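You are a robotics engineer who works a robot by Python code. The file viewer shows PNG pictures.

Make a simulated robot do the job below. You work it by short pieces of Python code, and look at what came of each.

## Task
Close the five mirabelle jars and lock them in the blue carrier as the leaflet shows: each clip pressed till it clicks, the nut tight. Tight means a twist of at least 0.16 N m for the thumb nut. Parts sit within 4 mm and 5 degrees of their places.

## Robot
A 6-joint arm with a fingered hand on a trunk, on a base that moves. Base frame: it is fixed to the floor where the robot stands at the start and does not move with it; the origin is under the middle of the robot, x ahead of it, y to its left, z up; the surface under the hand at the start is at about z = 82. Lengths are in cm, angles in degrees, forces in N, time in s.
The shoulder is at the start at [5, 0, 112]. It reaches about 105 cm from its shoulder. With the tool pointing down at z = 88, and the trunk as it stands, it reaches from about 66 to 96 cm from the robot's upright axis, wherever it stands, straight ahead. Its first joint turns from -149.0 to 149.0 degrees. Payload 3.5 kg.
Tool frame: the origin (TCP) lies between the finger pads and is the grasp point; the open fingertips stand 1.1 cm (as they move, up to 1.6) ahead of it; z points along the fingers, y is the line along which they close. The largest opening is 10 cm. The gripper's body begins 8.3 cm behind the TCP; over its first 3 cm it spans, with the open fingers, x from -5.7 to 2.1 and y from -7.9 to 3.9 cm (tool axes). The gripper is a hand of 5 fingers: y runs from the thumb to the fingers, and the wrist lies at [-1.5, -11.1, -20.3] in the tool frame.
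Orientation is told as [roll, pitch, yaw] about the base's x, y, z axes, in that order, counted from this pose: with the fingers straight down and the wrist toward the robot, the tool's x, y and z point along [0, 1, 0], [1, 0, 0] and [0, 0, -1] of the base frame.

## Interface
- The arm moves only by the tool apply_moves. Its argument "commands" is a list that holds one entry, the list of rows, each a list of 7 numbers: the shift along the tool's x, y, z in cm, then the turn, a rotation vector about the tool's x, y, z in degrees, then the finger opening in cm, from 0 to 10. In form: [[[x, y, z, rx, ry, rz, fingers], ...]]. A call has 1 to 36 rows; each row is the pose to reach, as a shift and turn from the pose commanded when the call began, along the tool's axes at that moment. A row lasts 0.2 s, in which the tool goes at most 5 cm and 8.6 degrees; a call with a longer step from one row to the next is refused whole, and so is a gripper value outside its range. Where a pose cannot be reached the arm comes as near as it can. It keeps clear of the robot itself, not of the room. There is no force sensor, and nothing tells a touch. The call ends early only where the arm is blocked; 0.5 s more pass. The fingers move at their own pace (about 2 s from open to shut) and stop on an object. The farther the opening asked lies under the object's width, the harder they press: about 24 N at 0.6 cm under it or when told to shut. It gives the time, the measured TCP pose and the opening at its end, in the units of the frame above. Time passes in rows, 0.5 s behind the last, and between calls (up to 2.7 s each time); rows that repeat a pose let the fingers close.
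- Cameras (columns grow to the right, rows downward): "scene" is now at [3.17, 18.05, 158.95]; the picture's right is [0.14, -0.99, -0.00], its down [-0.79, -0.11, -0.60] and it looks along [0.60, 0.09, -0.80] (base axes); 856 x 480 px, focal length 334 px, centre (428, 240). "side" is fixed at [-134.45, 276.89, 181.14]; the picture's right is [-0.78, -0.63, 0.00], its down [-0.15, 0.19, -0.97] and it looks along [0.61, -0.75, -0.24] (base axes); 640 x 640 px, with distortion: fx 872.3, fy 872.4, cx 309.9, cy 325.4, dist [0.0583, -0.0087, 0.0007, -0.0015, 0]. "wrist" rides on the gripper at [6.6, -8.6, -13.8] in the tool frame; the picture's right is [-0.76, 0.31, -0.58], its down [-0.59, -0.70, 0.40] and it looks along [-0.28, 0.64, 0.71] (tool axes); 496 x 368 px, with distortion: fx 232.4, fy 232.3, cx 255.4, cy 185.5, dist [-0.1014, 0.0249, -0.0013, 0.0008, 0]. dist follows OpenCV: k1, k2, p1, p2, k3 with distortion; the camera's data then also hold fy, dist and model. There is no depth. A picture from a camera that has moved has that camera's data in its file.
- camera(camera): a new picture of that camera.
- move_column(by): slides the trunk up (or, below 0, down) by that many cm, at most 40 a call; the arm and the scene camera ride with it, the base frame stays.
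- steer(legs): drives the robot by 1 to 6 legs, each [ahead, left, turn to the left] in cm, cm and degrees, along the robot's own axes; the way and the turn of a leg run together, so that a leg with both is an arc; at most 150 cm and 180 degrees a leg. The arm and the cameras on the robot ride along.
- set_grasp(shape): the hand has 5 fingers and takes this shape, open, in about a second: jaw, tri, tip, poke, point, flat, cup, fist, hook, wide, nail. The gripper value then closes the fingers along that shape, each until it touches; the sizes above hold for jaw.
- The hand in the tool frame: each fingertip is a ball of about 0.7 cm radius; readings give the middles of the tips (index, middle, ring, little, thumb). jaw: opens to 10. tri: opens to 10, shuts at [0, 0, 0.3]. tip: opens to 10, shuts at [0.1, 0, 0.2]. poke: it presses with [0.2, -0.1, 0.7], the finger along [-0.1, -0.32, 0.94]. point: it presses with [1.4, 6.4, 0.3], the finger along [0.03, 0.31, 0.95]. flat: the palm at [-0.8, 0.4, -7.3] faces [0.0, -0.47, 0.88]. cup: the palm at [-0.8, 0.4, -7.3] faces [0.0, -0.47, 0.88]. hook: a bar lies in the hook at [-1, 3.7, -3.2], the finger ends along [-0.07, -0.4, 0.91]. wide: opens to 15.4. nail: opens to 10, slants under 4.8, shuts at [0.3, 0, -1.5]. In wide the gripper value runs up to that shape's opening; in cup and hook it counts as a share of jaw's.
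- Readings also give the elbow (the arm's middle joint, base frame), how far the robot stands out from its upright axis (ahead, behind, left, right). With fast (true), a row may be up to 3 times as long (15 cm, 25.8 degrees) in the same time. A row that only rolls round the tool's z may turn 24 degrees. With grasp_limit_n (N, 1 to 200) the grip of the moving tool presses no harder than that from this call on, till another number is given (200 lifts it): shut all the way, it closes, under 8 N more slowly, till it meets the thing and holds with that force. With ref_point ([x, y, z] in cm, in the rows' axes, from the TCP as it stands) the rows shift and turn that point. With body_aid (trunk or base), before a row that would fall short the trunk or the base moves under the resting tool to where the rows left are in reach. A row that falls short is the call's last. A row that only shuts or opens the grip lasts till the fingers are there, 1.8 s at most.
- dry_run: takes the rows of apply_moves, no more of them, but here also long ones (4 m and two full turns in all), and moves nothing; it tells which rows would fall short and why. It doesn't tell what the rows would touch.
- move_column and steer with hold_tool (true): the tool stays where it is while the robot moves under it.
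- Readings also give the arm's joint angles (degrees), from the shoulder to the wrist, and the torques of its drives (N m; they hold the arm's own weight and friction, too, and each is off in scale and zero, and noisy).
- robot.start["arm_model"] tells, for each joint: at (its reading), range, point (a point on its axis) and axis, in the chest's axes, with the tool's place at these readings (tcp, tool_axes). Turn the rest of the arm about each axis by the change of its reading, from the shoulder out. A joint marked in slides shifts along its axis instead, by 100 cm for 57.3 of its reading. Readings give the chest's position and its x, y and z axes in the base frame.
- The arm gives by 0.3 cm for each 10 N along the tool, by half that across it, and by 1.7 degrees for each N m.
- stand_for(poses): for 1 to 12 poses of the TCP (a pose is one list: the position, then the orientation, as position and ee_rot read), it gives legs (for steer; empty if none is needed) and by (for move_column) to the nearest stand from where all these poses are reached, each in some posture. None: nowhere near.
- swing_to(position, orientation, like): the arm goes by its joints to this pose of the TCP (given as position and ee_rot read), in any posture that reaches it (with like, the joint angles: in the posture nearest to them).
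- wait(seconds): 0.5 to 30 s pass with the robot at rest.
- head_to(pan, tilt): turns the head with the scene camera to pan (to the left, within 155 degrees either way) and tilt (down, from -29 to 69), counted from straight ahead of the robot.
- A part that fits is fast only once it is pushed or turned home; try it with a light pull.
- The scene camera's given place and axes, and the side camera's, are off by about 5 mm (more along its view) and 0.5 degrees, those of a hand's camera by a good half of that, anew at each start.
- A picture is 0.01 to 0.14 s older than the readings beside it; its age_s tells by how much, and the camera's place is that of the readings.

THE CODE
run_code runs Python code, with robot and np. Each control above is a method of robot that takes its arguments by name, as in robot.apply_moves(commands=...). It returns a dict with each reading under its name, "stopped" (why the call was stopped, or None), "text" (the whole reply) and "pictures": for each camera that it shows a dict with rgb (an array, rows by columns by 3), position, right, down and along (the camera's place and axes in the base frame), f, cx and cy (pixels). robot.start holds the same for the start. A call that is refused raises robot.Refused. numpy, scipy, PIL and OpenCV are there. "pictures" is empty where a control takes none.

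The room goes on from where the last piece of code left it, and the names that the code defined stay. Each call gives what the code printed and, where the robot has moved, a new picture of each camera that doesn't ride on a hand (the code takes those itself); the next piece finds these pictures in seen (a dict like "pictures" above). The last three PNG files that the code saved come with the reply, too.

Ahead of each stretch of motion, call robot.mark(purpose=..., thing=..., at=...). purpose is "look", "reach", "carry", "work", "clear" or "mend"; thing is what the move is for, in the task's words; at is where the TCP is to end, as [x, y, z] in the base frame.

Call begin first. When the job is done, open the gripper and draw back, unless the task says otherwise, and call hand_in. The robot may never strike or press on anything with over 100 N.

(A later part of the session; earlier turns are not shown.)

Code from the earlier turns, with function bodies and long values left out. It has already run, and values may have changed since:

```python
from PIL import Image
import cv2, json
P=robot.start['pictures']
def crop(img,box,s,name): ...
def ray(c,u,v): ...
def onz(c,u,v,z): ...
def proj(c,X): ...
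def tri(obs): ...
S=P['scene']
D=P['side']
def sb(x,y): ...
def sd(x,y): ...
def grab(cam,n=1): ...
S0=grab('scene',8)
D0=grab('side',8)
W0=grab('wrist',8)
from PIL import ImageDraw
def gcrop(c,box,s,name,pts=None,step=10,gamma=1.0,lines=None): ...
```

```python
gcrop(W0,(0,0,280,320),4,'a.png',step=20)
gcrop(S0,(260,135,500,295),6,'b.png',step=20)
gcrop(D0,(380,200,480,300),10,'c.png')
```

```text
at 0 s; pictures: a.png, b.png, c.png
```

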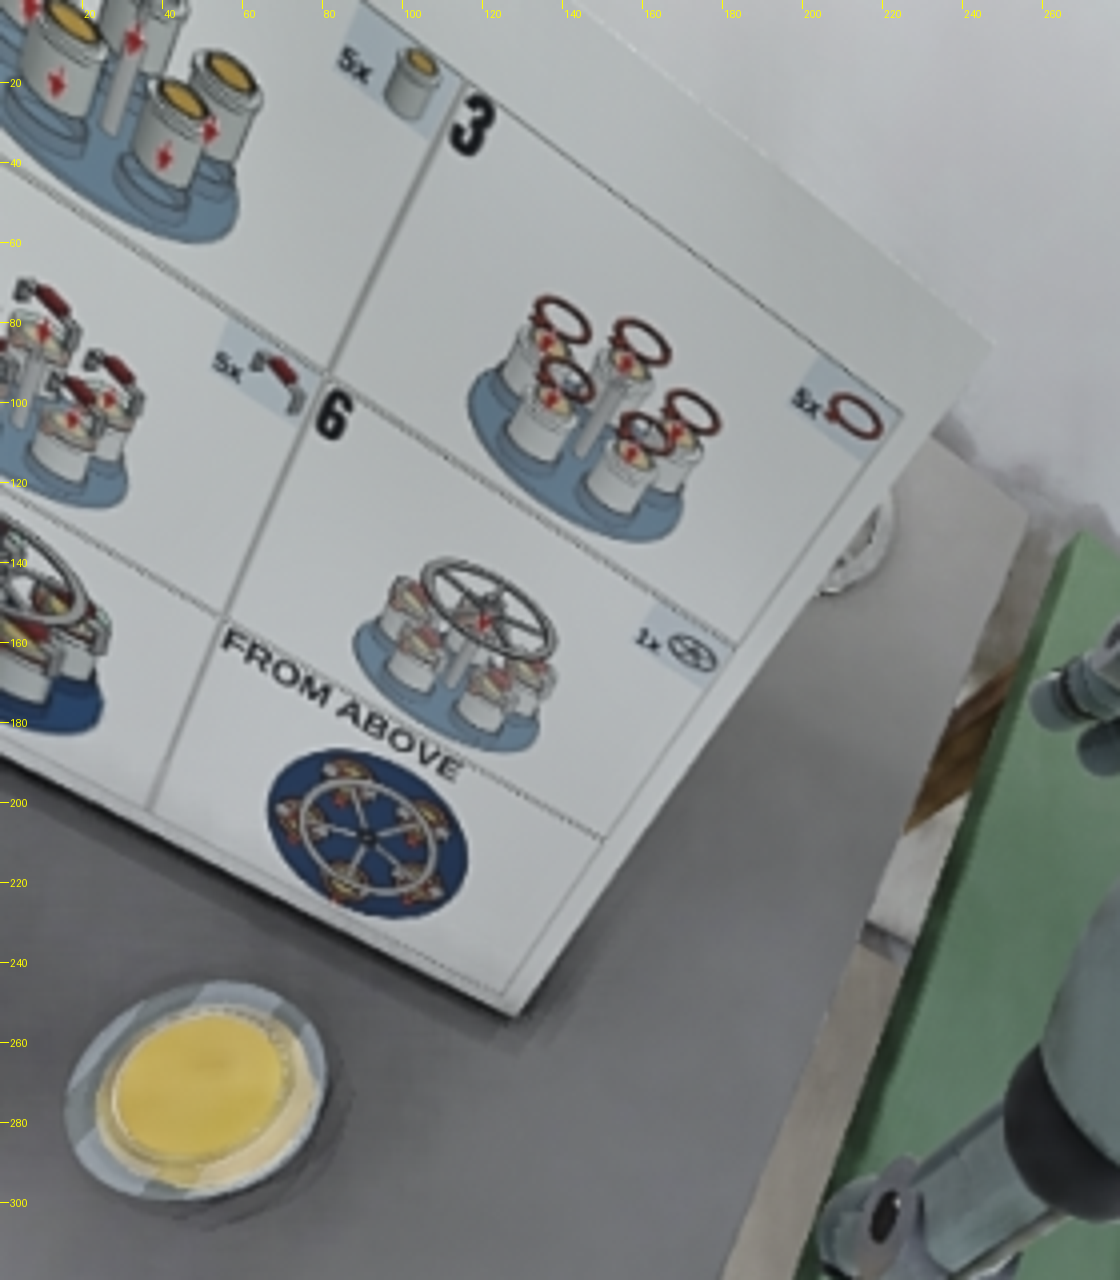

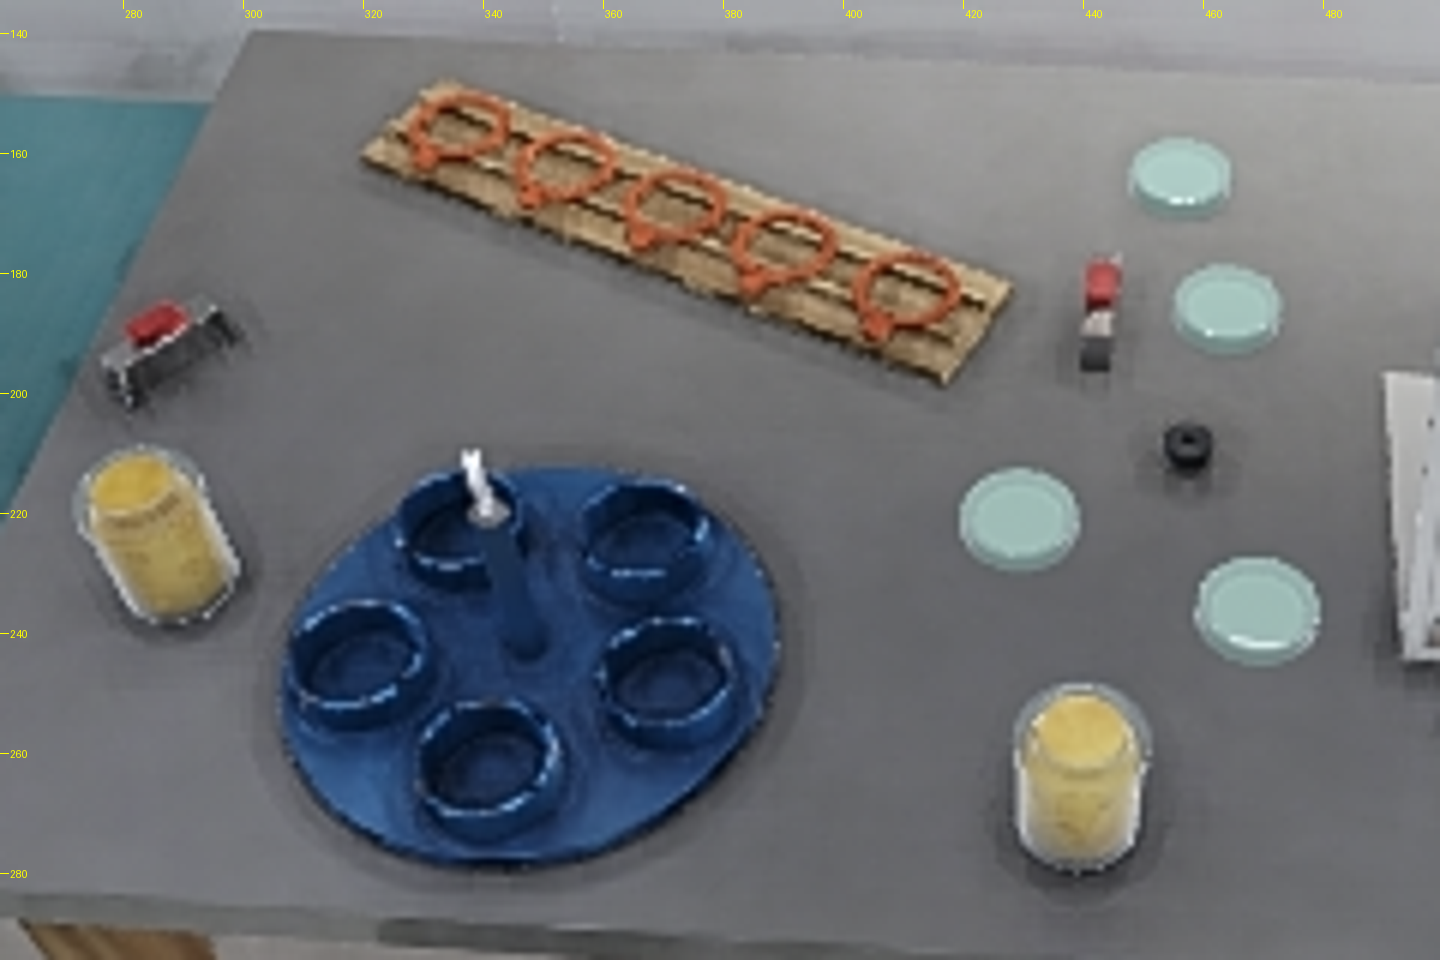

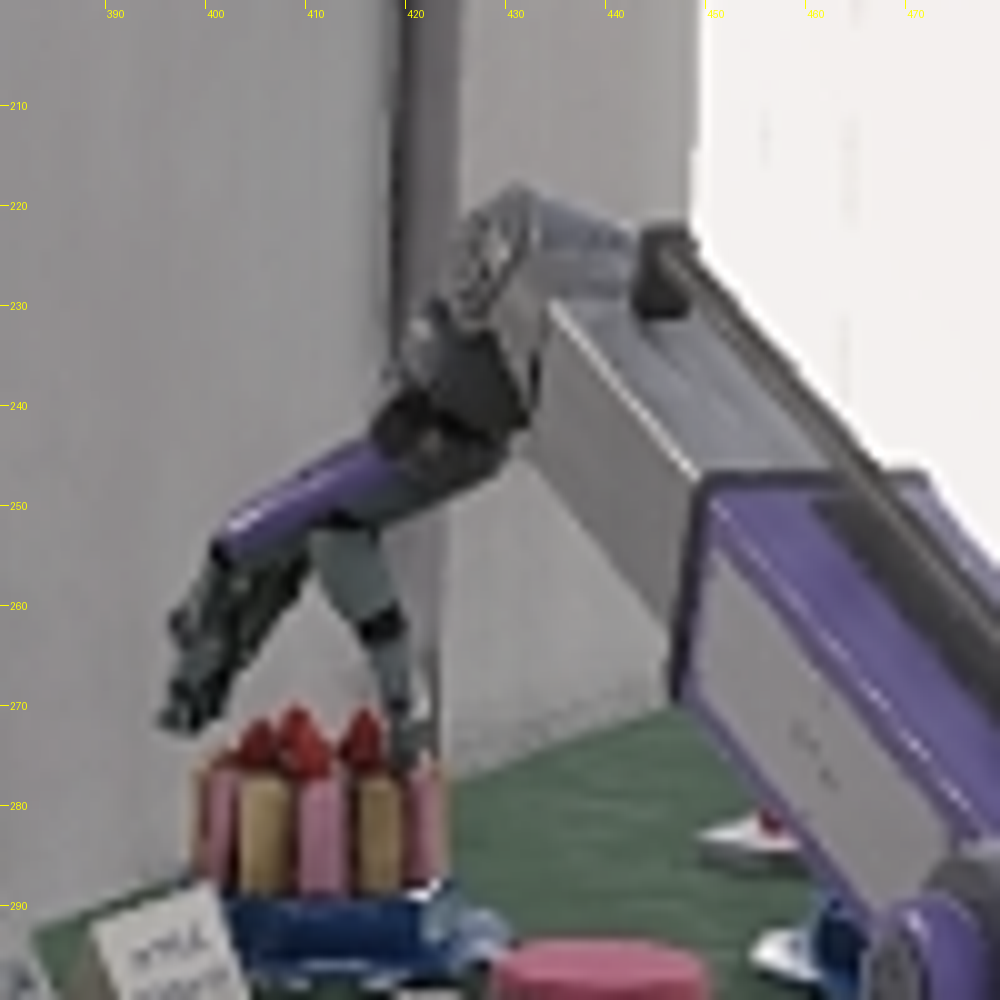

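```python
from scipy.spatial.transform import Rotation as Rot
from scipy.optimize import least_squares
R0=np.array([[0,1,0],[1,0,0],[0,0,-1.]]).T
def Rof(rpy): return Rot.from_euler('xyz',rpy,degrees=True).as_matrix()@R0
def rpyof(R): return Rot.from_matrix(R@R0.T).as_euler('xyz',degrees=True)
CAL={'scene':np.zeros(6),'side':np.zeros(6),'wrist':np.zeros(6)}
def kind(c): return {856:'scene',640:'side',496:'wrist'}[c['rgb'].shape[1]]
def cor(c,k=None,extra=None):
    if c.get('cor') and k is None: return c
    c=c.get('raw',c)
    k=CAL[kind(c)] if k is None else k
    if extra is not None: k=k+extra
    M=np.stack([c['right'],c['down'],c['along']],1); U,_,Vt=np.linalg.svd(M); M=U@Vt
    M2=M@Rot.from_rotvec(np.radians(k[3:])).as_matrix()
    o=dict(c); o.update(position=np.array(c['position'])+M@k[:3],right=M2[:,0],down=M2[:,1],along=M2[:,2],cor=True,raw=c); return o
def px(box,s): return lambda x,y:(box[0]+x/s-.5,box[1]+y/s-.5)
w=px((0,0),4); s1=px((480,120),4); s2=px((260,135),6); d1=px((270,270),8); d2=px((170,330),8); d3=px((380,200),10)
VIEWS={'S0':S0,'W0':W0,'D0':D0}
OBS=[]; KNOWN={}; ZG={}
def ob(n,sig=0.5,**k):
    for v,p in k.items(): OBS.append((n,v,p,sig))
ob('g2356',W0=w(325,374),S0=s1(517,266),D0=d1(787,248))
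ob('g5689',W0=w(221,616),S0=s1(485,396),D0=d1(843,398))
ob('g23',W0=w(466,86),S0=s1(547,131),D0=d1(720,102))
ob('gtr',W0=w(904,411),S0=s1(778,139))
ob('ltr',W0=w(993,344),S0=s1(801,93))
ob('ltl',S0=s1(109,59),D0=d1(386,145))
ob('lbl',S0=s1(58,498),D0=d1(622,680),sig=1.5)
ob('foot',S0=s1(43,309),D0=d1(326,629))
ob('above',W0=w(367,834),S0=s1(567,467),D0=d1(944,460))
ob('nut7',S0=s1(172,436),D0=d1(674,557))
ob('J4',W0=w(198,1084),S0=s1(642,552),D0=d1(1103,423))
ob('J3',S0=s1(492,579),D0=d1(1060,470))
ob('J2',S0=s2(1082,727),D0=d1(652,653))
ob('J1',S0=s2(130,482),D0=d2(682,372))
ob('rod',S0=s2(471,456),D0=d2(990,138))
ob('post',S0=s2(488,512),D0=d2(994,215))
ob('nut',S0=s2(1188,440),D0=d1(311,679))
ob('L1',S0=s2(1019,514),D0=d1(303,743))
ob('L2',S0=s2(1258,605),D0=d1(521,700))
ob('L3',S0=s2(1180,172),D0=d2(753,143))
ob('L4',S0=s2(1227,302),D0=d2(958,162))
ob('C2',S0=s2(1102,278),D0=d1(98,633))
ob('C3',S0=s1(152,549),D0=d1(805,624))
ob('C4',S0=s1(317,562),D0=d1(917,577))
ob('tfl',S0=(233,282),D0=d2(868,712),sig=1.5)
r=robot.start
Rt=Rof(r['ee_rot']); tips=np.array(r['position'])+np.array(r['fingertips'])@Rt.T
ob('thumb0',S0=s1(1052,348),W0=w(858,1235),D0=d3(402,735),sig=2); KNOWN['thumb0']=(tips[4],0.15)
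ob('index0',S0=s1(958,198),W0=w(1060,698),sig=1.5); KNOWN['index0']=(tips[0],0.15)
ZG={'lid':['L1','L2','L3','L4'],'jar':['J1','J2','J3','J4'],'clip':['C2','C3','C4']}
PTS={}; VX={}
def bundle(verbose=True,vs=(0.03,0.06)):
    names=sorted({o[0] for o in OBS}); vn=sorted({o[1] for o in OBS})
    X0=[]
    for n in names:
        ob_=[(cor(VIEWS[v]),*p) for m,v,p,s in OBS if m==n]
        X0.append(KNOWN[n][0] if n in KNOWN else tri(ob_)[0])
    ks=['scene','side','wrist']
    x0=np.concatenate([CAL[k] for k in ks]+[np.zeros(6*len(vn)),np.ravel(X0)])
    idx={n:i for i,n in enumerate(names)}
    byv={v:[o for o in OBS if o[1]==v] for v in vn}
    def unpack(x):
        return {k:x[6*i:6*i+6] for i,k in enumerate(ks)},{v:x[18+6*i:24+6*i] for i,v in enumerate(vn)},x[18+6*len(vn):].reshape(-1,3)
    def f(x):
        K,E,X=unpack(x); res=[]
        for v in vn:
            c=cor(VIEWS[v],K[kind(VIEWS[v])],E[v]); oo=byv[v]
            res.append(((proj(c,X[[idx[o[0]] for o in oo]])-np.array([o[2] for o in oo]))/np.array([o[3] for o in oo])[:,None]).ravel())
        for k in ks: res.append(K[k]/(np.array([.4,.4,.7,.5,.5,.5])*(0.6 if k=='wrist' else 1)))
        for v in vn: res.append(E[v]/np.array([vs[0]]*3+[vs[1]]*3))
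        for n,(p,s) in KNOWN.items():
            if n in idx: res.append((X[idx[n]]-p)/s)
        for g,l in ZG.items():
            z=X[[idx[n] for n in l],2]; res.append((z-z.mean())/0.05)
        return np.concatenate(res)
    sol=least_squares(f,x0,loss='soft_l1',f_scale=2)
    K,E,X=unpack(sol.x); CAL.update(K); PTS.update({n:X[i] for n,i in idx.items()}); VX.update(E)
    sd_=np.sqrt(np.diag(np.linalg.inv(sol.jac.T@sol.jac)))
    for i,k in enumerate(ks): print(k,K[k].round(2),'+-',sd_[6*i:6*i+6].round(2))
    if verbose:
        for n in names: print(n,PTS[n].round(2),[(v,np.round(proj(cor(VIEWS[v],K[kind(VIEWS[v])],E[v]),PTS[n])[0]-p,1).tolist()) for m,v,p,s in OBS if m==n])
np.set_printoptions(suppress=True,linewidth=170,precision=3)
bundle()
```

```text
scene [ 0.22 -0.11  0.53  0.49 -0.08 -0.05] +- [0.37 0.31 0.41 0.25 0.23 0.17]
side [-0.02  0.08 -0.18 -0.4   0.06  0.05] +- [0.39 0.38 0.7  0.1  0.09 0.21]
wrist [ 0.28  0.14  0.09 -0.06  0.09 -0.1 ] +- [0.15 0.15 0.26 0.27 0.28 0.26]
C2 [83.81 24.78 85.24] [('S0', [0.0, 0.2]), ('D0', [-0.1, -0.2])]
C3 [57.26  1.67 85.24] [('S0', [0.1, 0.2]), ('D0', [-0.2, -0.1])]
C4 [57.8  -9.12 85.24] [('S0', [0.0, 0.1]), ('D0', [-0.1, -0.1])]
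J1 [59.19 67.37 89.36] [('S0', [0.0, -0.1]), ('D0', [0.0, 0.1])]
J2 [51.77 21.99 89.36] [('S0', [0.0, 0.1]), ('D0', [-0.1, -0.1])]
J3 [ 55.07 -18.21  89.36] [('S0', [-0.0, -0.1]), ('D0', [0.1, 0.2])]
J4 [ 58.59 -27.93  89.36] [('W0', [-0.0, -0.1]), ('S0', [0.1, -0.2]), ('D0', [0.3, 0.2])]
L1 [68.77 27.09 82.83] [('S0', [0.0, 0.0]), ('D0', [-0.1, 0.1])]
L2 [64.76 14.87 82.82] [('S0', [-0.0, -0.2]), ('D0', [0.2, 0.3])]
L3 [96.18 21.64 82.82] [('S0', [-0.1, -0.1]), ('D0', [0.1, -0.2])]
L4 [85.59 18.02 82.82] [('S0', [0.0, 0.0]), ('D0', [-0.0, 0.0])]
above [ 67.48 -26.25  86.47] [('W0', [0.1, 0.1]), ('S0', [-0.5, -0.1]), ('D0', [0.4, -0.3])]
foot [81.8   9.26 82.3 ] [('S0', [0.0, 0.2]), ('D0', [-0.2, -0.1])]
g23 [ 77.94 -18.89 105.69] [('W0', [0.0, -0.1]), ('S0', [0.4, 0.5]), ('D0', [-0.8, 0.2])]
g2356 [ 73.54 -19.22  98.47] [('W0', [-0.0, -0.0]), ('S0', [0.2, 0.3]), ('D0', [-0.5, -0.2])]
g5689 [ 69.32 -19.46  90.77] [('W0', [0.0, 0.1]), ('S0', [-0.3, -0.4]), ('D0', [0.6, 0.1])]
gtr [ 78.24 -32.13 106.47] [('W0', [0.0, -0.0]), ('S0', [-0.0, 0.1])]
index0 [ 71.35 -38.74 108.45] [('S0', [0.0, 0.0]), ('W0', [0.1, 0.5])]
lbl [63.41  7.66 82.21] [('S0', [-0.2, -1.0]), ('D0', [1.2, 0.8])]
ltl [ 78.28   8.77 108.05] [('S0', [0.0, 0.1]), ('D0', [-0.1, -0.1])]
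ltr [ 80.2  -32.85 108.6 ] [('W0', [-0.1, 0.1]), ('S0', [0.1, -0.3])]
nut [74.68 19.19 83.18] [('S0', [0.0, 0.1]), ('D0', [-0.0, -0.0])]
nut7 [66.03  0.51 86.88] [('S0', [-0.0, -0.1]), ('D0', [0.1, 0.1])]
post [57.25 48.92 92.48] [('S0', [0.0, 0.0]), ('D0', [-0.0, -0.0])]
rod [57.37 48.95 95.99] [('S0', [-0.0, -0.1]), ('D0', [0.1, 0.1])]
tfl [41.13 76.27 80.87] [('S0', [0.0, 0.2]), ('D0', [-0.2, -0.1])]
thumb0 [ 59.95 -39.29 108.16] [('S0', [-0.5, 0.1]), ('W0', [1.4, -0.2]), ('D0', [0.9, 1.6])]
at 0 s; pictures: none, as the robot has not moved
```

```python
S=cor(S0);D=cor(D0);W=cor(W0)
print('J5',onz(D,*d1(339,441),89.36),'L5',onz(D,*d1(130,522),82.82),'C5',onz(D,*d1(288,463),85.24),'C5leg',onz(D,*d1(262,508),82))
print('wheel edge',onz(D,*d1(388,437),84),onz(W,*w(893,530),83),onz(W,*w(830,595),83))
print('C1',onz(S,*s2(157,318),85.24))
for n,p in dict(tl=(252,31),).items(): print(n,onz(S,*s2(*p),81.9))
print('far right',onz(W,*w(1030,515),81.9), 'front',onz(S,*s1(0,712),81.9),onz(S,*s1(780,765),81.9),onz(S,*s2(0,890),81.9))
def ortho(c,x0,x1,y0,y1,z,ppc=20,name=None,lines=None,step=2,gamma=1):
    # picture up = +x, picture left = +y
    ys=np.arange(y1,y0,-1/ppc); xs=np.arange(x1,x0,-1/ppc)
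    YY,XX=np.meshgrid(ys,xs); uv=proj(c,np.stack([XX.ravel(),YY.ravel(),np.full(XX.size,z)],1)).astype(np.float32)
    im=cv2.remap(c['rgb'],uv[:,0].reshape(XX.shape),uv[:,1].reshape(XX.shape),cv2.INTER_CUBIC)
    if gamma!=1: im=(255*(im/255.)**gamma).astype(np.uint8)
    im=Image.fromarray(im); d=ImageDraw.Draw(im)
    f=lambda x,y:((y1-y)*ppc,(x1-x)*ppc)
    if step:
      for x in np.arange(np.ceil(x0/step)*step,x1,step):
        _,v=f(x,0); d.line([(0,v),(8,v)],fill=(255,255,0)); d.text((10,v-5),'%g'%x,fill=(255,255,0))
      for y in np.arange(np.ceil(y0/step)*step,y1,step):
        u,_=f(0,y); d.line([(u,0),(u,8)],fill=(255,255,0)); d.text((u+2,8),'%g'%y,fill=(255,255,0))
    cols=[(255,0,255),(0,255,0),(0,255,255),(255,128,0),(255,0,0),(255,255,0)]
    for i,L in enumerate(lines or []):
        for p in L:
            u,v=f(p[0],p[1]); d.ellipse([u-1,v-1,u+1,v+1],fill=cols[i%6])
    if name: im.save(name)
    return im
ortho(S,42,102,10,80,83.5,18,'a.png',step=5)
# leaflet rectified
o=PTS['g5689']; ex=PTS['ltr']-PTS['ltl']; ex/=np.linalg.norm(ex); ey=PTS['g5689']-PTS['g23']; ey-=ex*(ey@ex); ey/=np.linalg.norm(ey)
def leaf(c,u0,u1,v0,v1,ppc,name):
    U,V=np.meshgrid(np.arange(u0,u1,1/ppc),np.arange(v0,v1,1/ppc)); X=o+U.reshape(-1,1)*ex+V.reshape(-1,1)*ey
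    uv=proj(c,X).astype(np.float32); im=cv2.remap(c['rgb'],uv[:,0].reshape(U.shape),uv[:,1].reshape(U.shape),cv2.INTER_CUBIC); Image.fromarray(im).save(name)
leaf(W,1,12,0,10,90,'b.png')
ortho(S,44,70,36,62,84.7,40,'c.png',gamma=.7)
```

```text
J5 [88.21   0.127 89.36 ] L5 [101.921   1.062  82.82 ] C5 [97.376 -6.85  85.24 ] C5leg [100.165  -8.005  82.   ]
wheel edge [ 99.653 -18.46   84.   ] [ 99.763 -35.094  83.   ] [ 92.431 -34.382  83.   ]
C1 [73.658 73.638 85.24 ]
tl [102.387  80.689  81.9  ]
far right [111.32  -42.319  81.9  ] front [45.506 10.779 81.9  ] [ 48.828 -37.472  81.9  ] [41.45  68.476 81.9  ]
at 0 s; pictures: a.png, b.png, c.png
```

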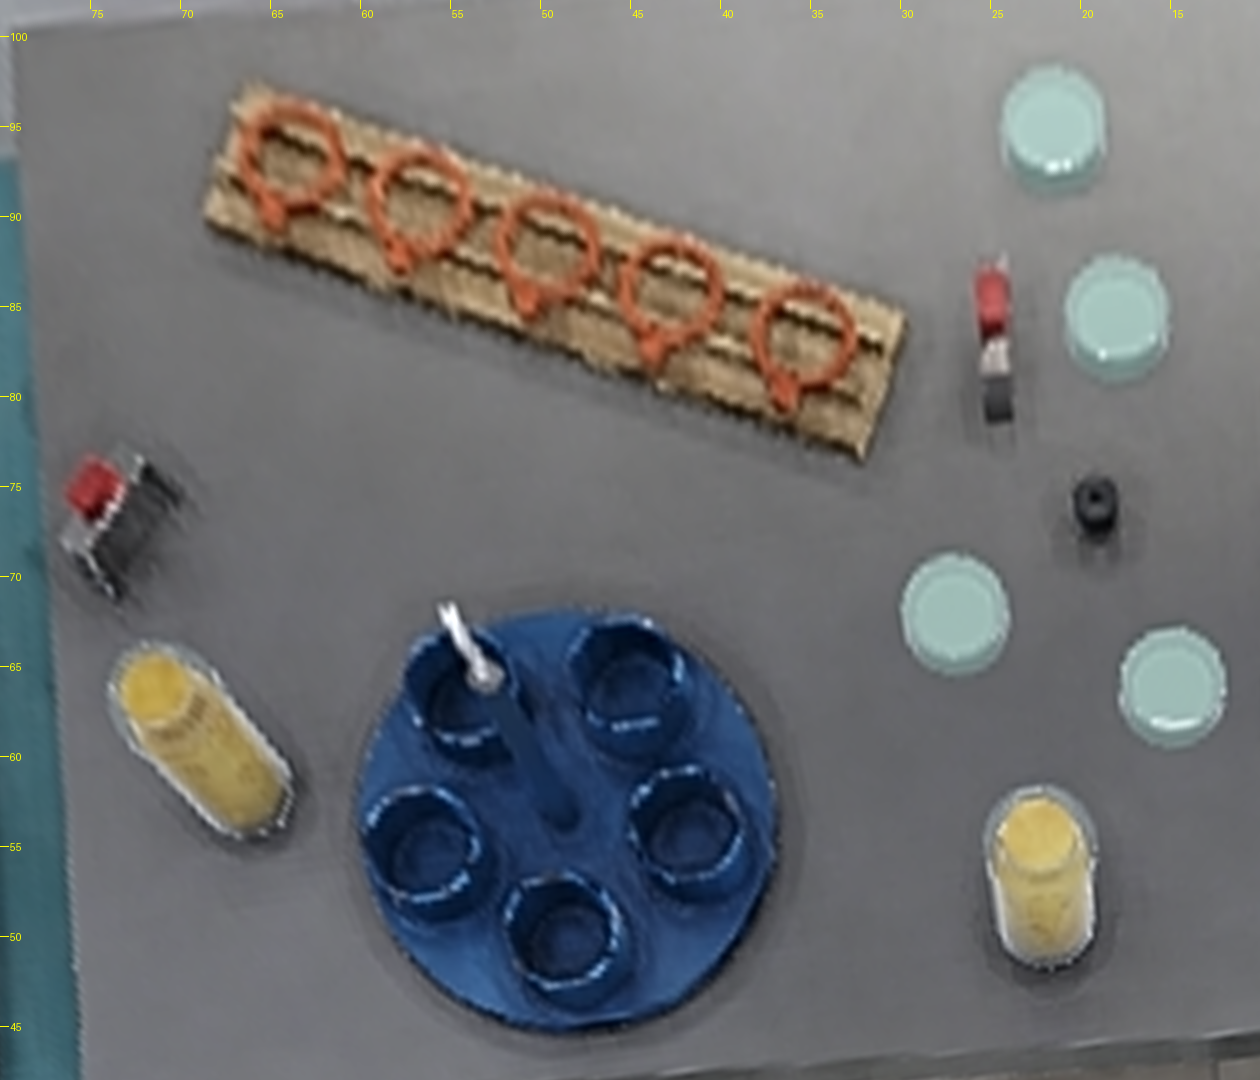

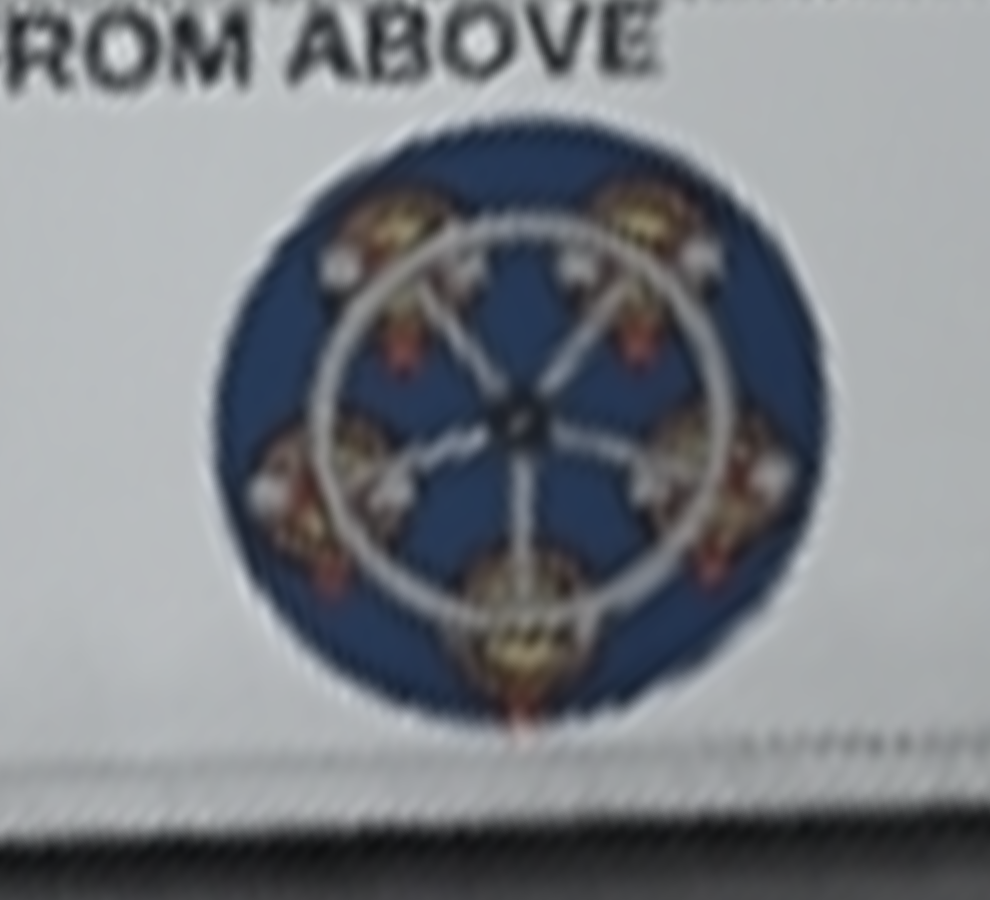

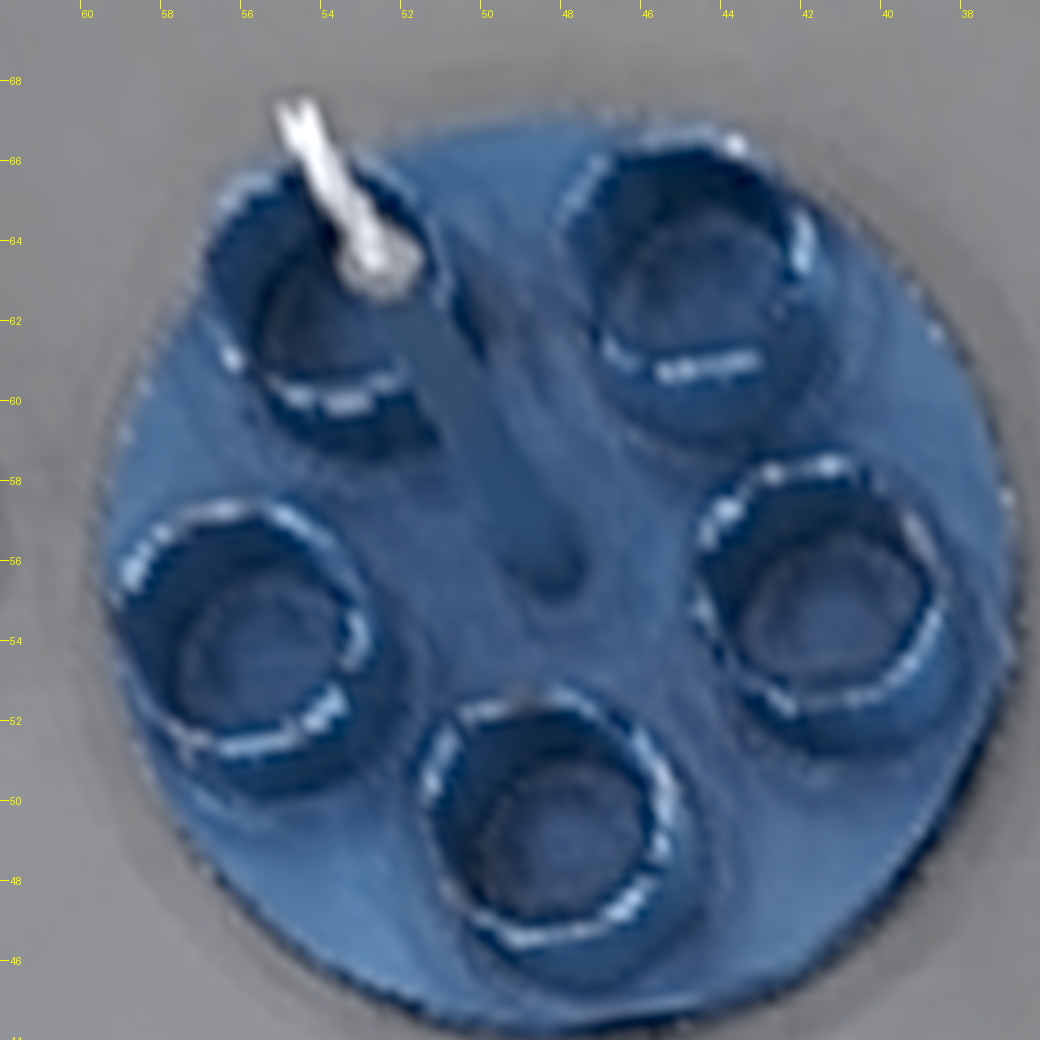

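```python
LOG=[]
def show(r,short=False):
    LOG.append(r)
    print('t',r['t'],'pos',r['position'],'rot',r['ee_rot'],'open',r['opening'],'stopped',r['stopped'])
    if not short:
        print(' tips',r['fingertips']); print(' q',r['joint angles'],'tau',r['joint torques']); print(' base',r['robot x, y, heading'],'chest',r['chest position'],np.round(np.degrees(np.arctan2(r['chest axes'][0][1],r['chest axes'][0][0])),2))
robot.mark(purpose='reach',thing='first mirabelle jar',at=[58.6,-27.9,88.0])
r=robot.move_column(by=8); show(r)
r=robot.steer(legs=[[-13,17,0]]); show(r)
r=robot.set_grasp(shape='tri'); show(r)
print(r['text'])
W1=grab('wrist',6); S1=grab('scene',8)
gcrop(W1,(0,0,496,368),2.5,'a.png',step=20)
print({k:v for k,v in W1.items() if k not in('rgb','r')})
```

```text
t 1.6 pos [65.68, -39.3, 116.36] rot [-0.1, 0.0, 0.0] open 9.99 stopped None
 tips [[0.54, 5.48, 0.02], [-1.07, 5.75, 0.4], [-2.77, 5.71, -0.03], [-4.28, 5.34, -2.12], [-0.05, -5.83, 0.24]]
 q [39.4, 104.9, 0.0, 10.5, 23.2, -75.9, -39.2] tau [0.12, 15.89, -0.88, 7.87, 0.85, 0.3, 0.25]
 base [-0.17, 0.29, 0.3] chest [0.0, -0.02, 119.62] 0.0
t 3.3 pos [52.6, -22.51, 116.41] rot [-0.1, 0.0, -0.1] open 9.99 stopped None
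 tips [[0.54, 5.48, 0.02], [-1.07, 5.75, 0.4], [-2.77, 5.71, -0.03], [-4.28, 5.34, -2.12], [-0.05, -5.83, 0.24]]
 q [39.4, 104.9, 0.0, 10.5, 23.2, -75.9, -39.2] tau [-0.23, 15.51, -0.57, 7.31, 1.0, 0.28, 0.24]
 base [-13.19, 16.98, 0.0] chest [-12.97, 16.76, 119.76] -0.09
t 4.2 pos [52.56, -22.46, 116.46] rot [-0.1, 0.0, -0.1] open 9.99 stopped None
 tips [[0.85, 5.5, 0.09], [-0.88, 5.61, 0.4], [-2.48, -1.48, -3.64], [-3.55, -1.43, -4.08], [-0.05, -5.83, 0.24]]
 q [39.4, 104.9, 0.0, 10.5, 23.2, -75.9, -39.2] tau [0.12, 15.93, -0.53, 7.99, 0.96, 0.35, 0.24]
 base [-13.18, 16.96, 0.0] chest [-13.01, 16.8, 119.76] -0.09
t: 4.2
position: [52.56, -22.46, 116.46]
ee_rot: [-0.1, 0.0, -0.1]
opening: 9.99
shape: tri
fingertips: [[0.85, 5.5, 0.09], [-0.88, 5.61, 0.4], [-2.48, -1.48, -3.64], [-3.55, -1.43, -4.08], [-0.05, -5.83, 0.24]]
joint angles: [39.4, 104.9, 0.0, 10.5, 23.2, -75.9, -39.2]
joint torques: [0.12, 15.93, -0.53, 7.99, 0.96, 0.35, 0.24]
elbow: [33.97, -17.78, 134.21]
trunk travel left (down, up): [-69.3, 1.7]
robot x, y, heading: [-13.18, 16.96, 0.0]
stands out: [72.8, 32.6, 31.0, 46.0]
chest position: [-13.01, 16.8, 119.76]
chest axes: [[1.0, -0.0016, -0.0006], [0.0016, 1.0, 0.0003], [0.0006, -0.0003, 1.0]]
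head pan, tilt: [8.2, 52.9]
{'position': array([ 44.1 , -15.79, 130.23]), 'right': array([ 0.307, -0.757,  0.577]), 'down': array([-0.705, -0.588, -0.397]), 'along': array([ 0.64 , -0.284, -0.714]), 'f': 232.4, 'cx': 255.4, 'cy': 185.5, 'fy': 232.3, 'dist': array([-0.101,  0.025, -0.001,  0.001,  0.   ]), 'model': 'radial', 'age_s': 0.045}
at 4 s; pictures: scene, side, a.png
```

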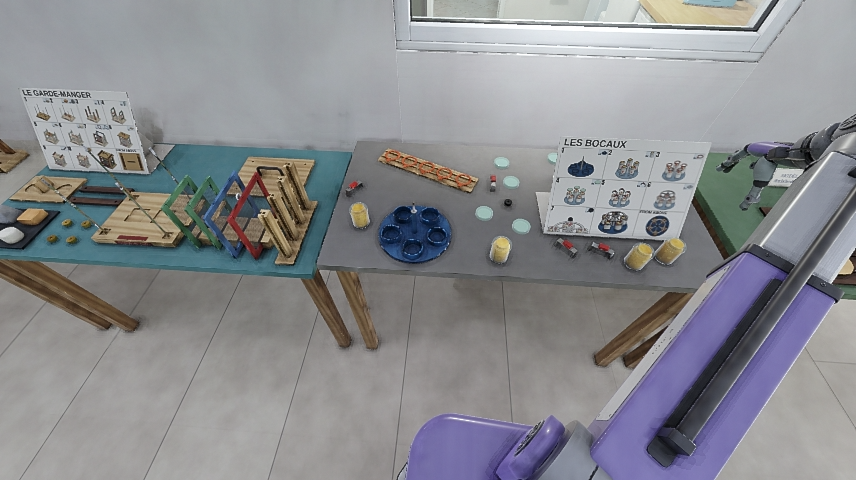

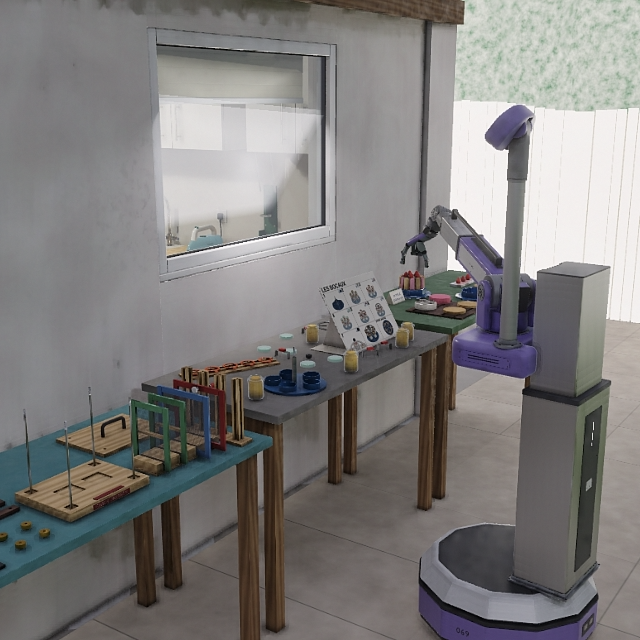

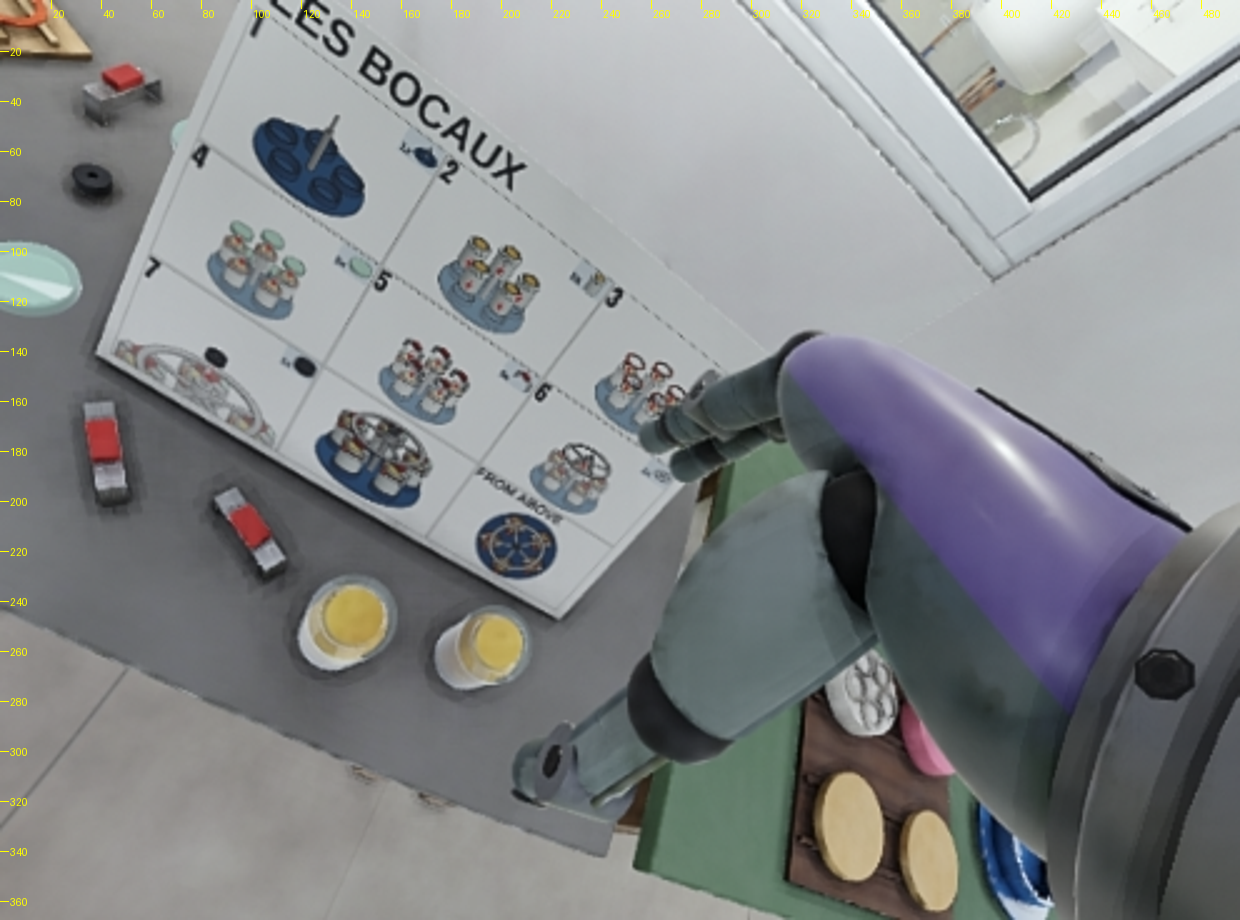

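```python
VIEWS['W1']=W1; VIEWS['S1']=S1
names=[n for n in PTS if n not in KNOWN]
gcrop(W1,(0,0,280,300),4.5,'a.png',pts=proj(cor(W1),[PTS[n] for n in names]),step=20)
gcrop(S1,(330,130,720,290),4,'b.png',pts=proj(cor(S1),[PTS[n] for n in names]),step=20)
gcrop(W1,(110,220,220,285),12,'c.png')
```

```text
at 4 s; pictures: a.png, b.png, c.png
```

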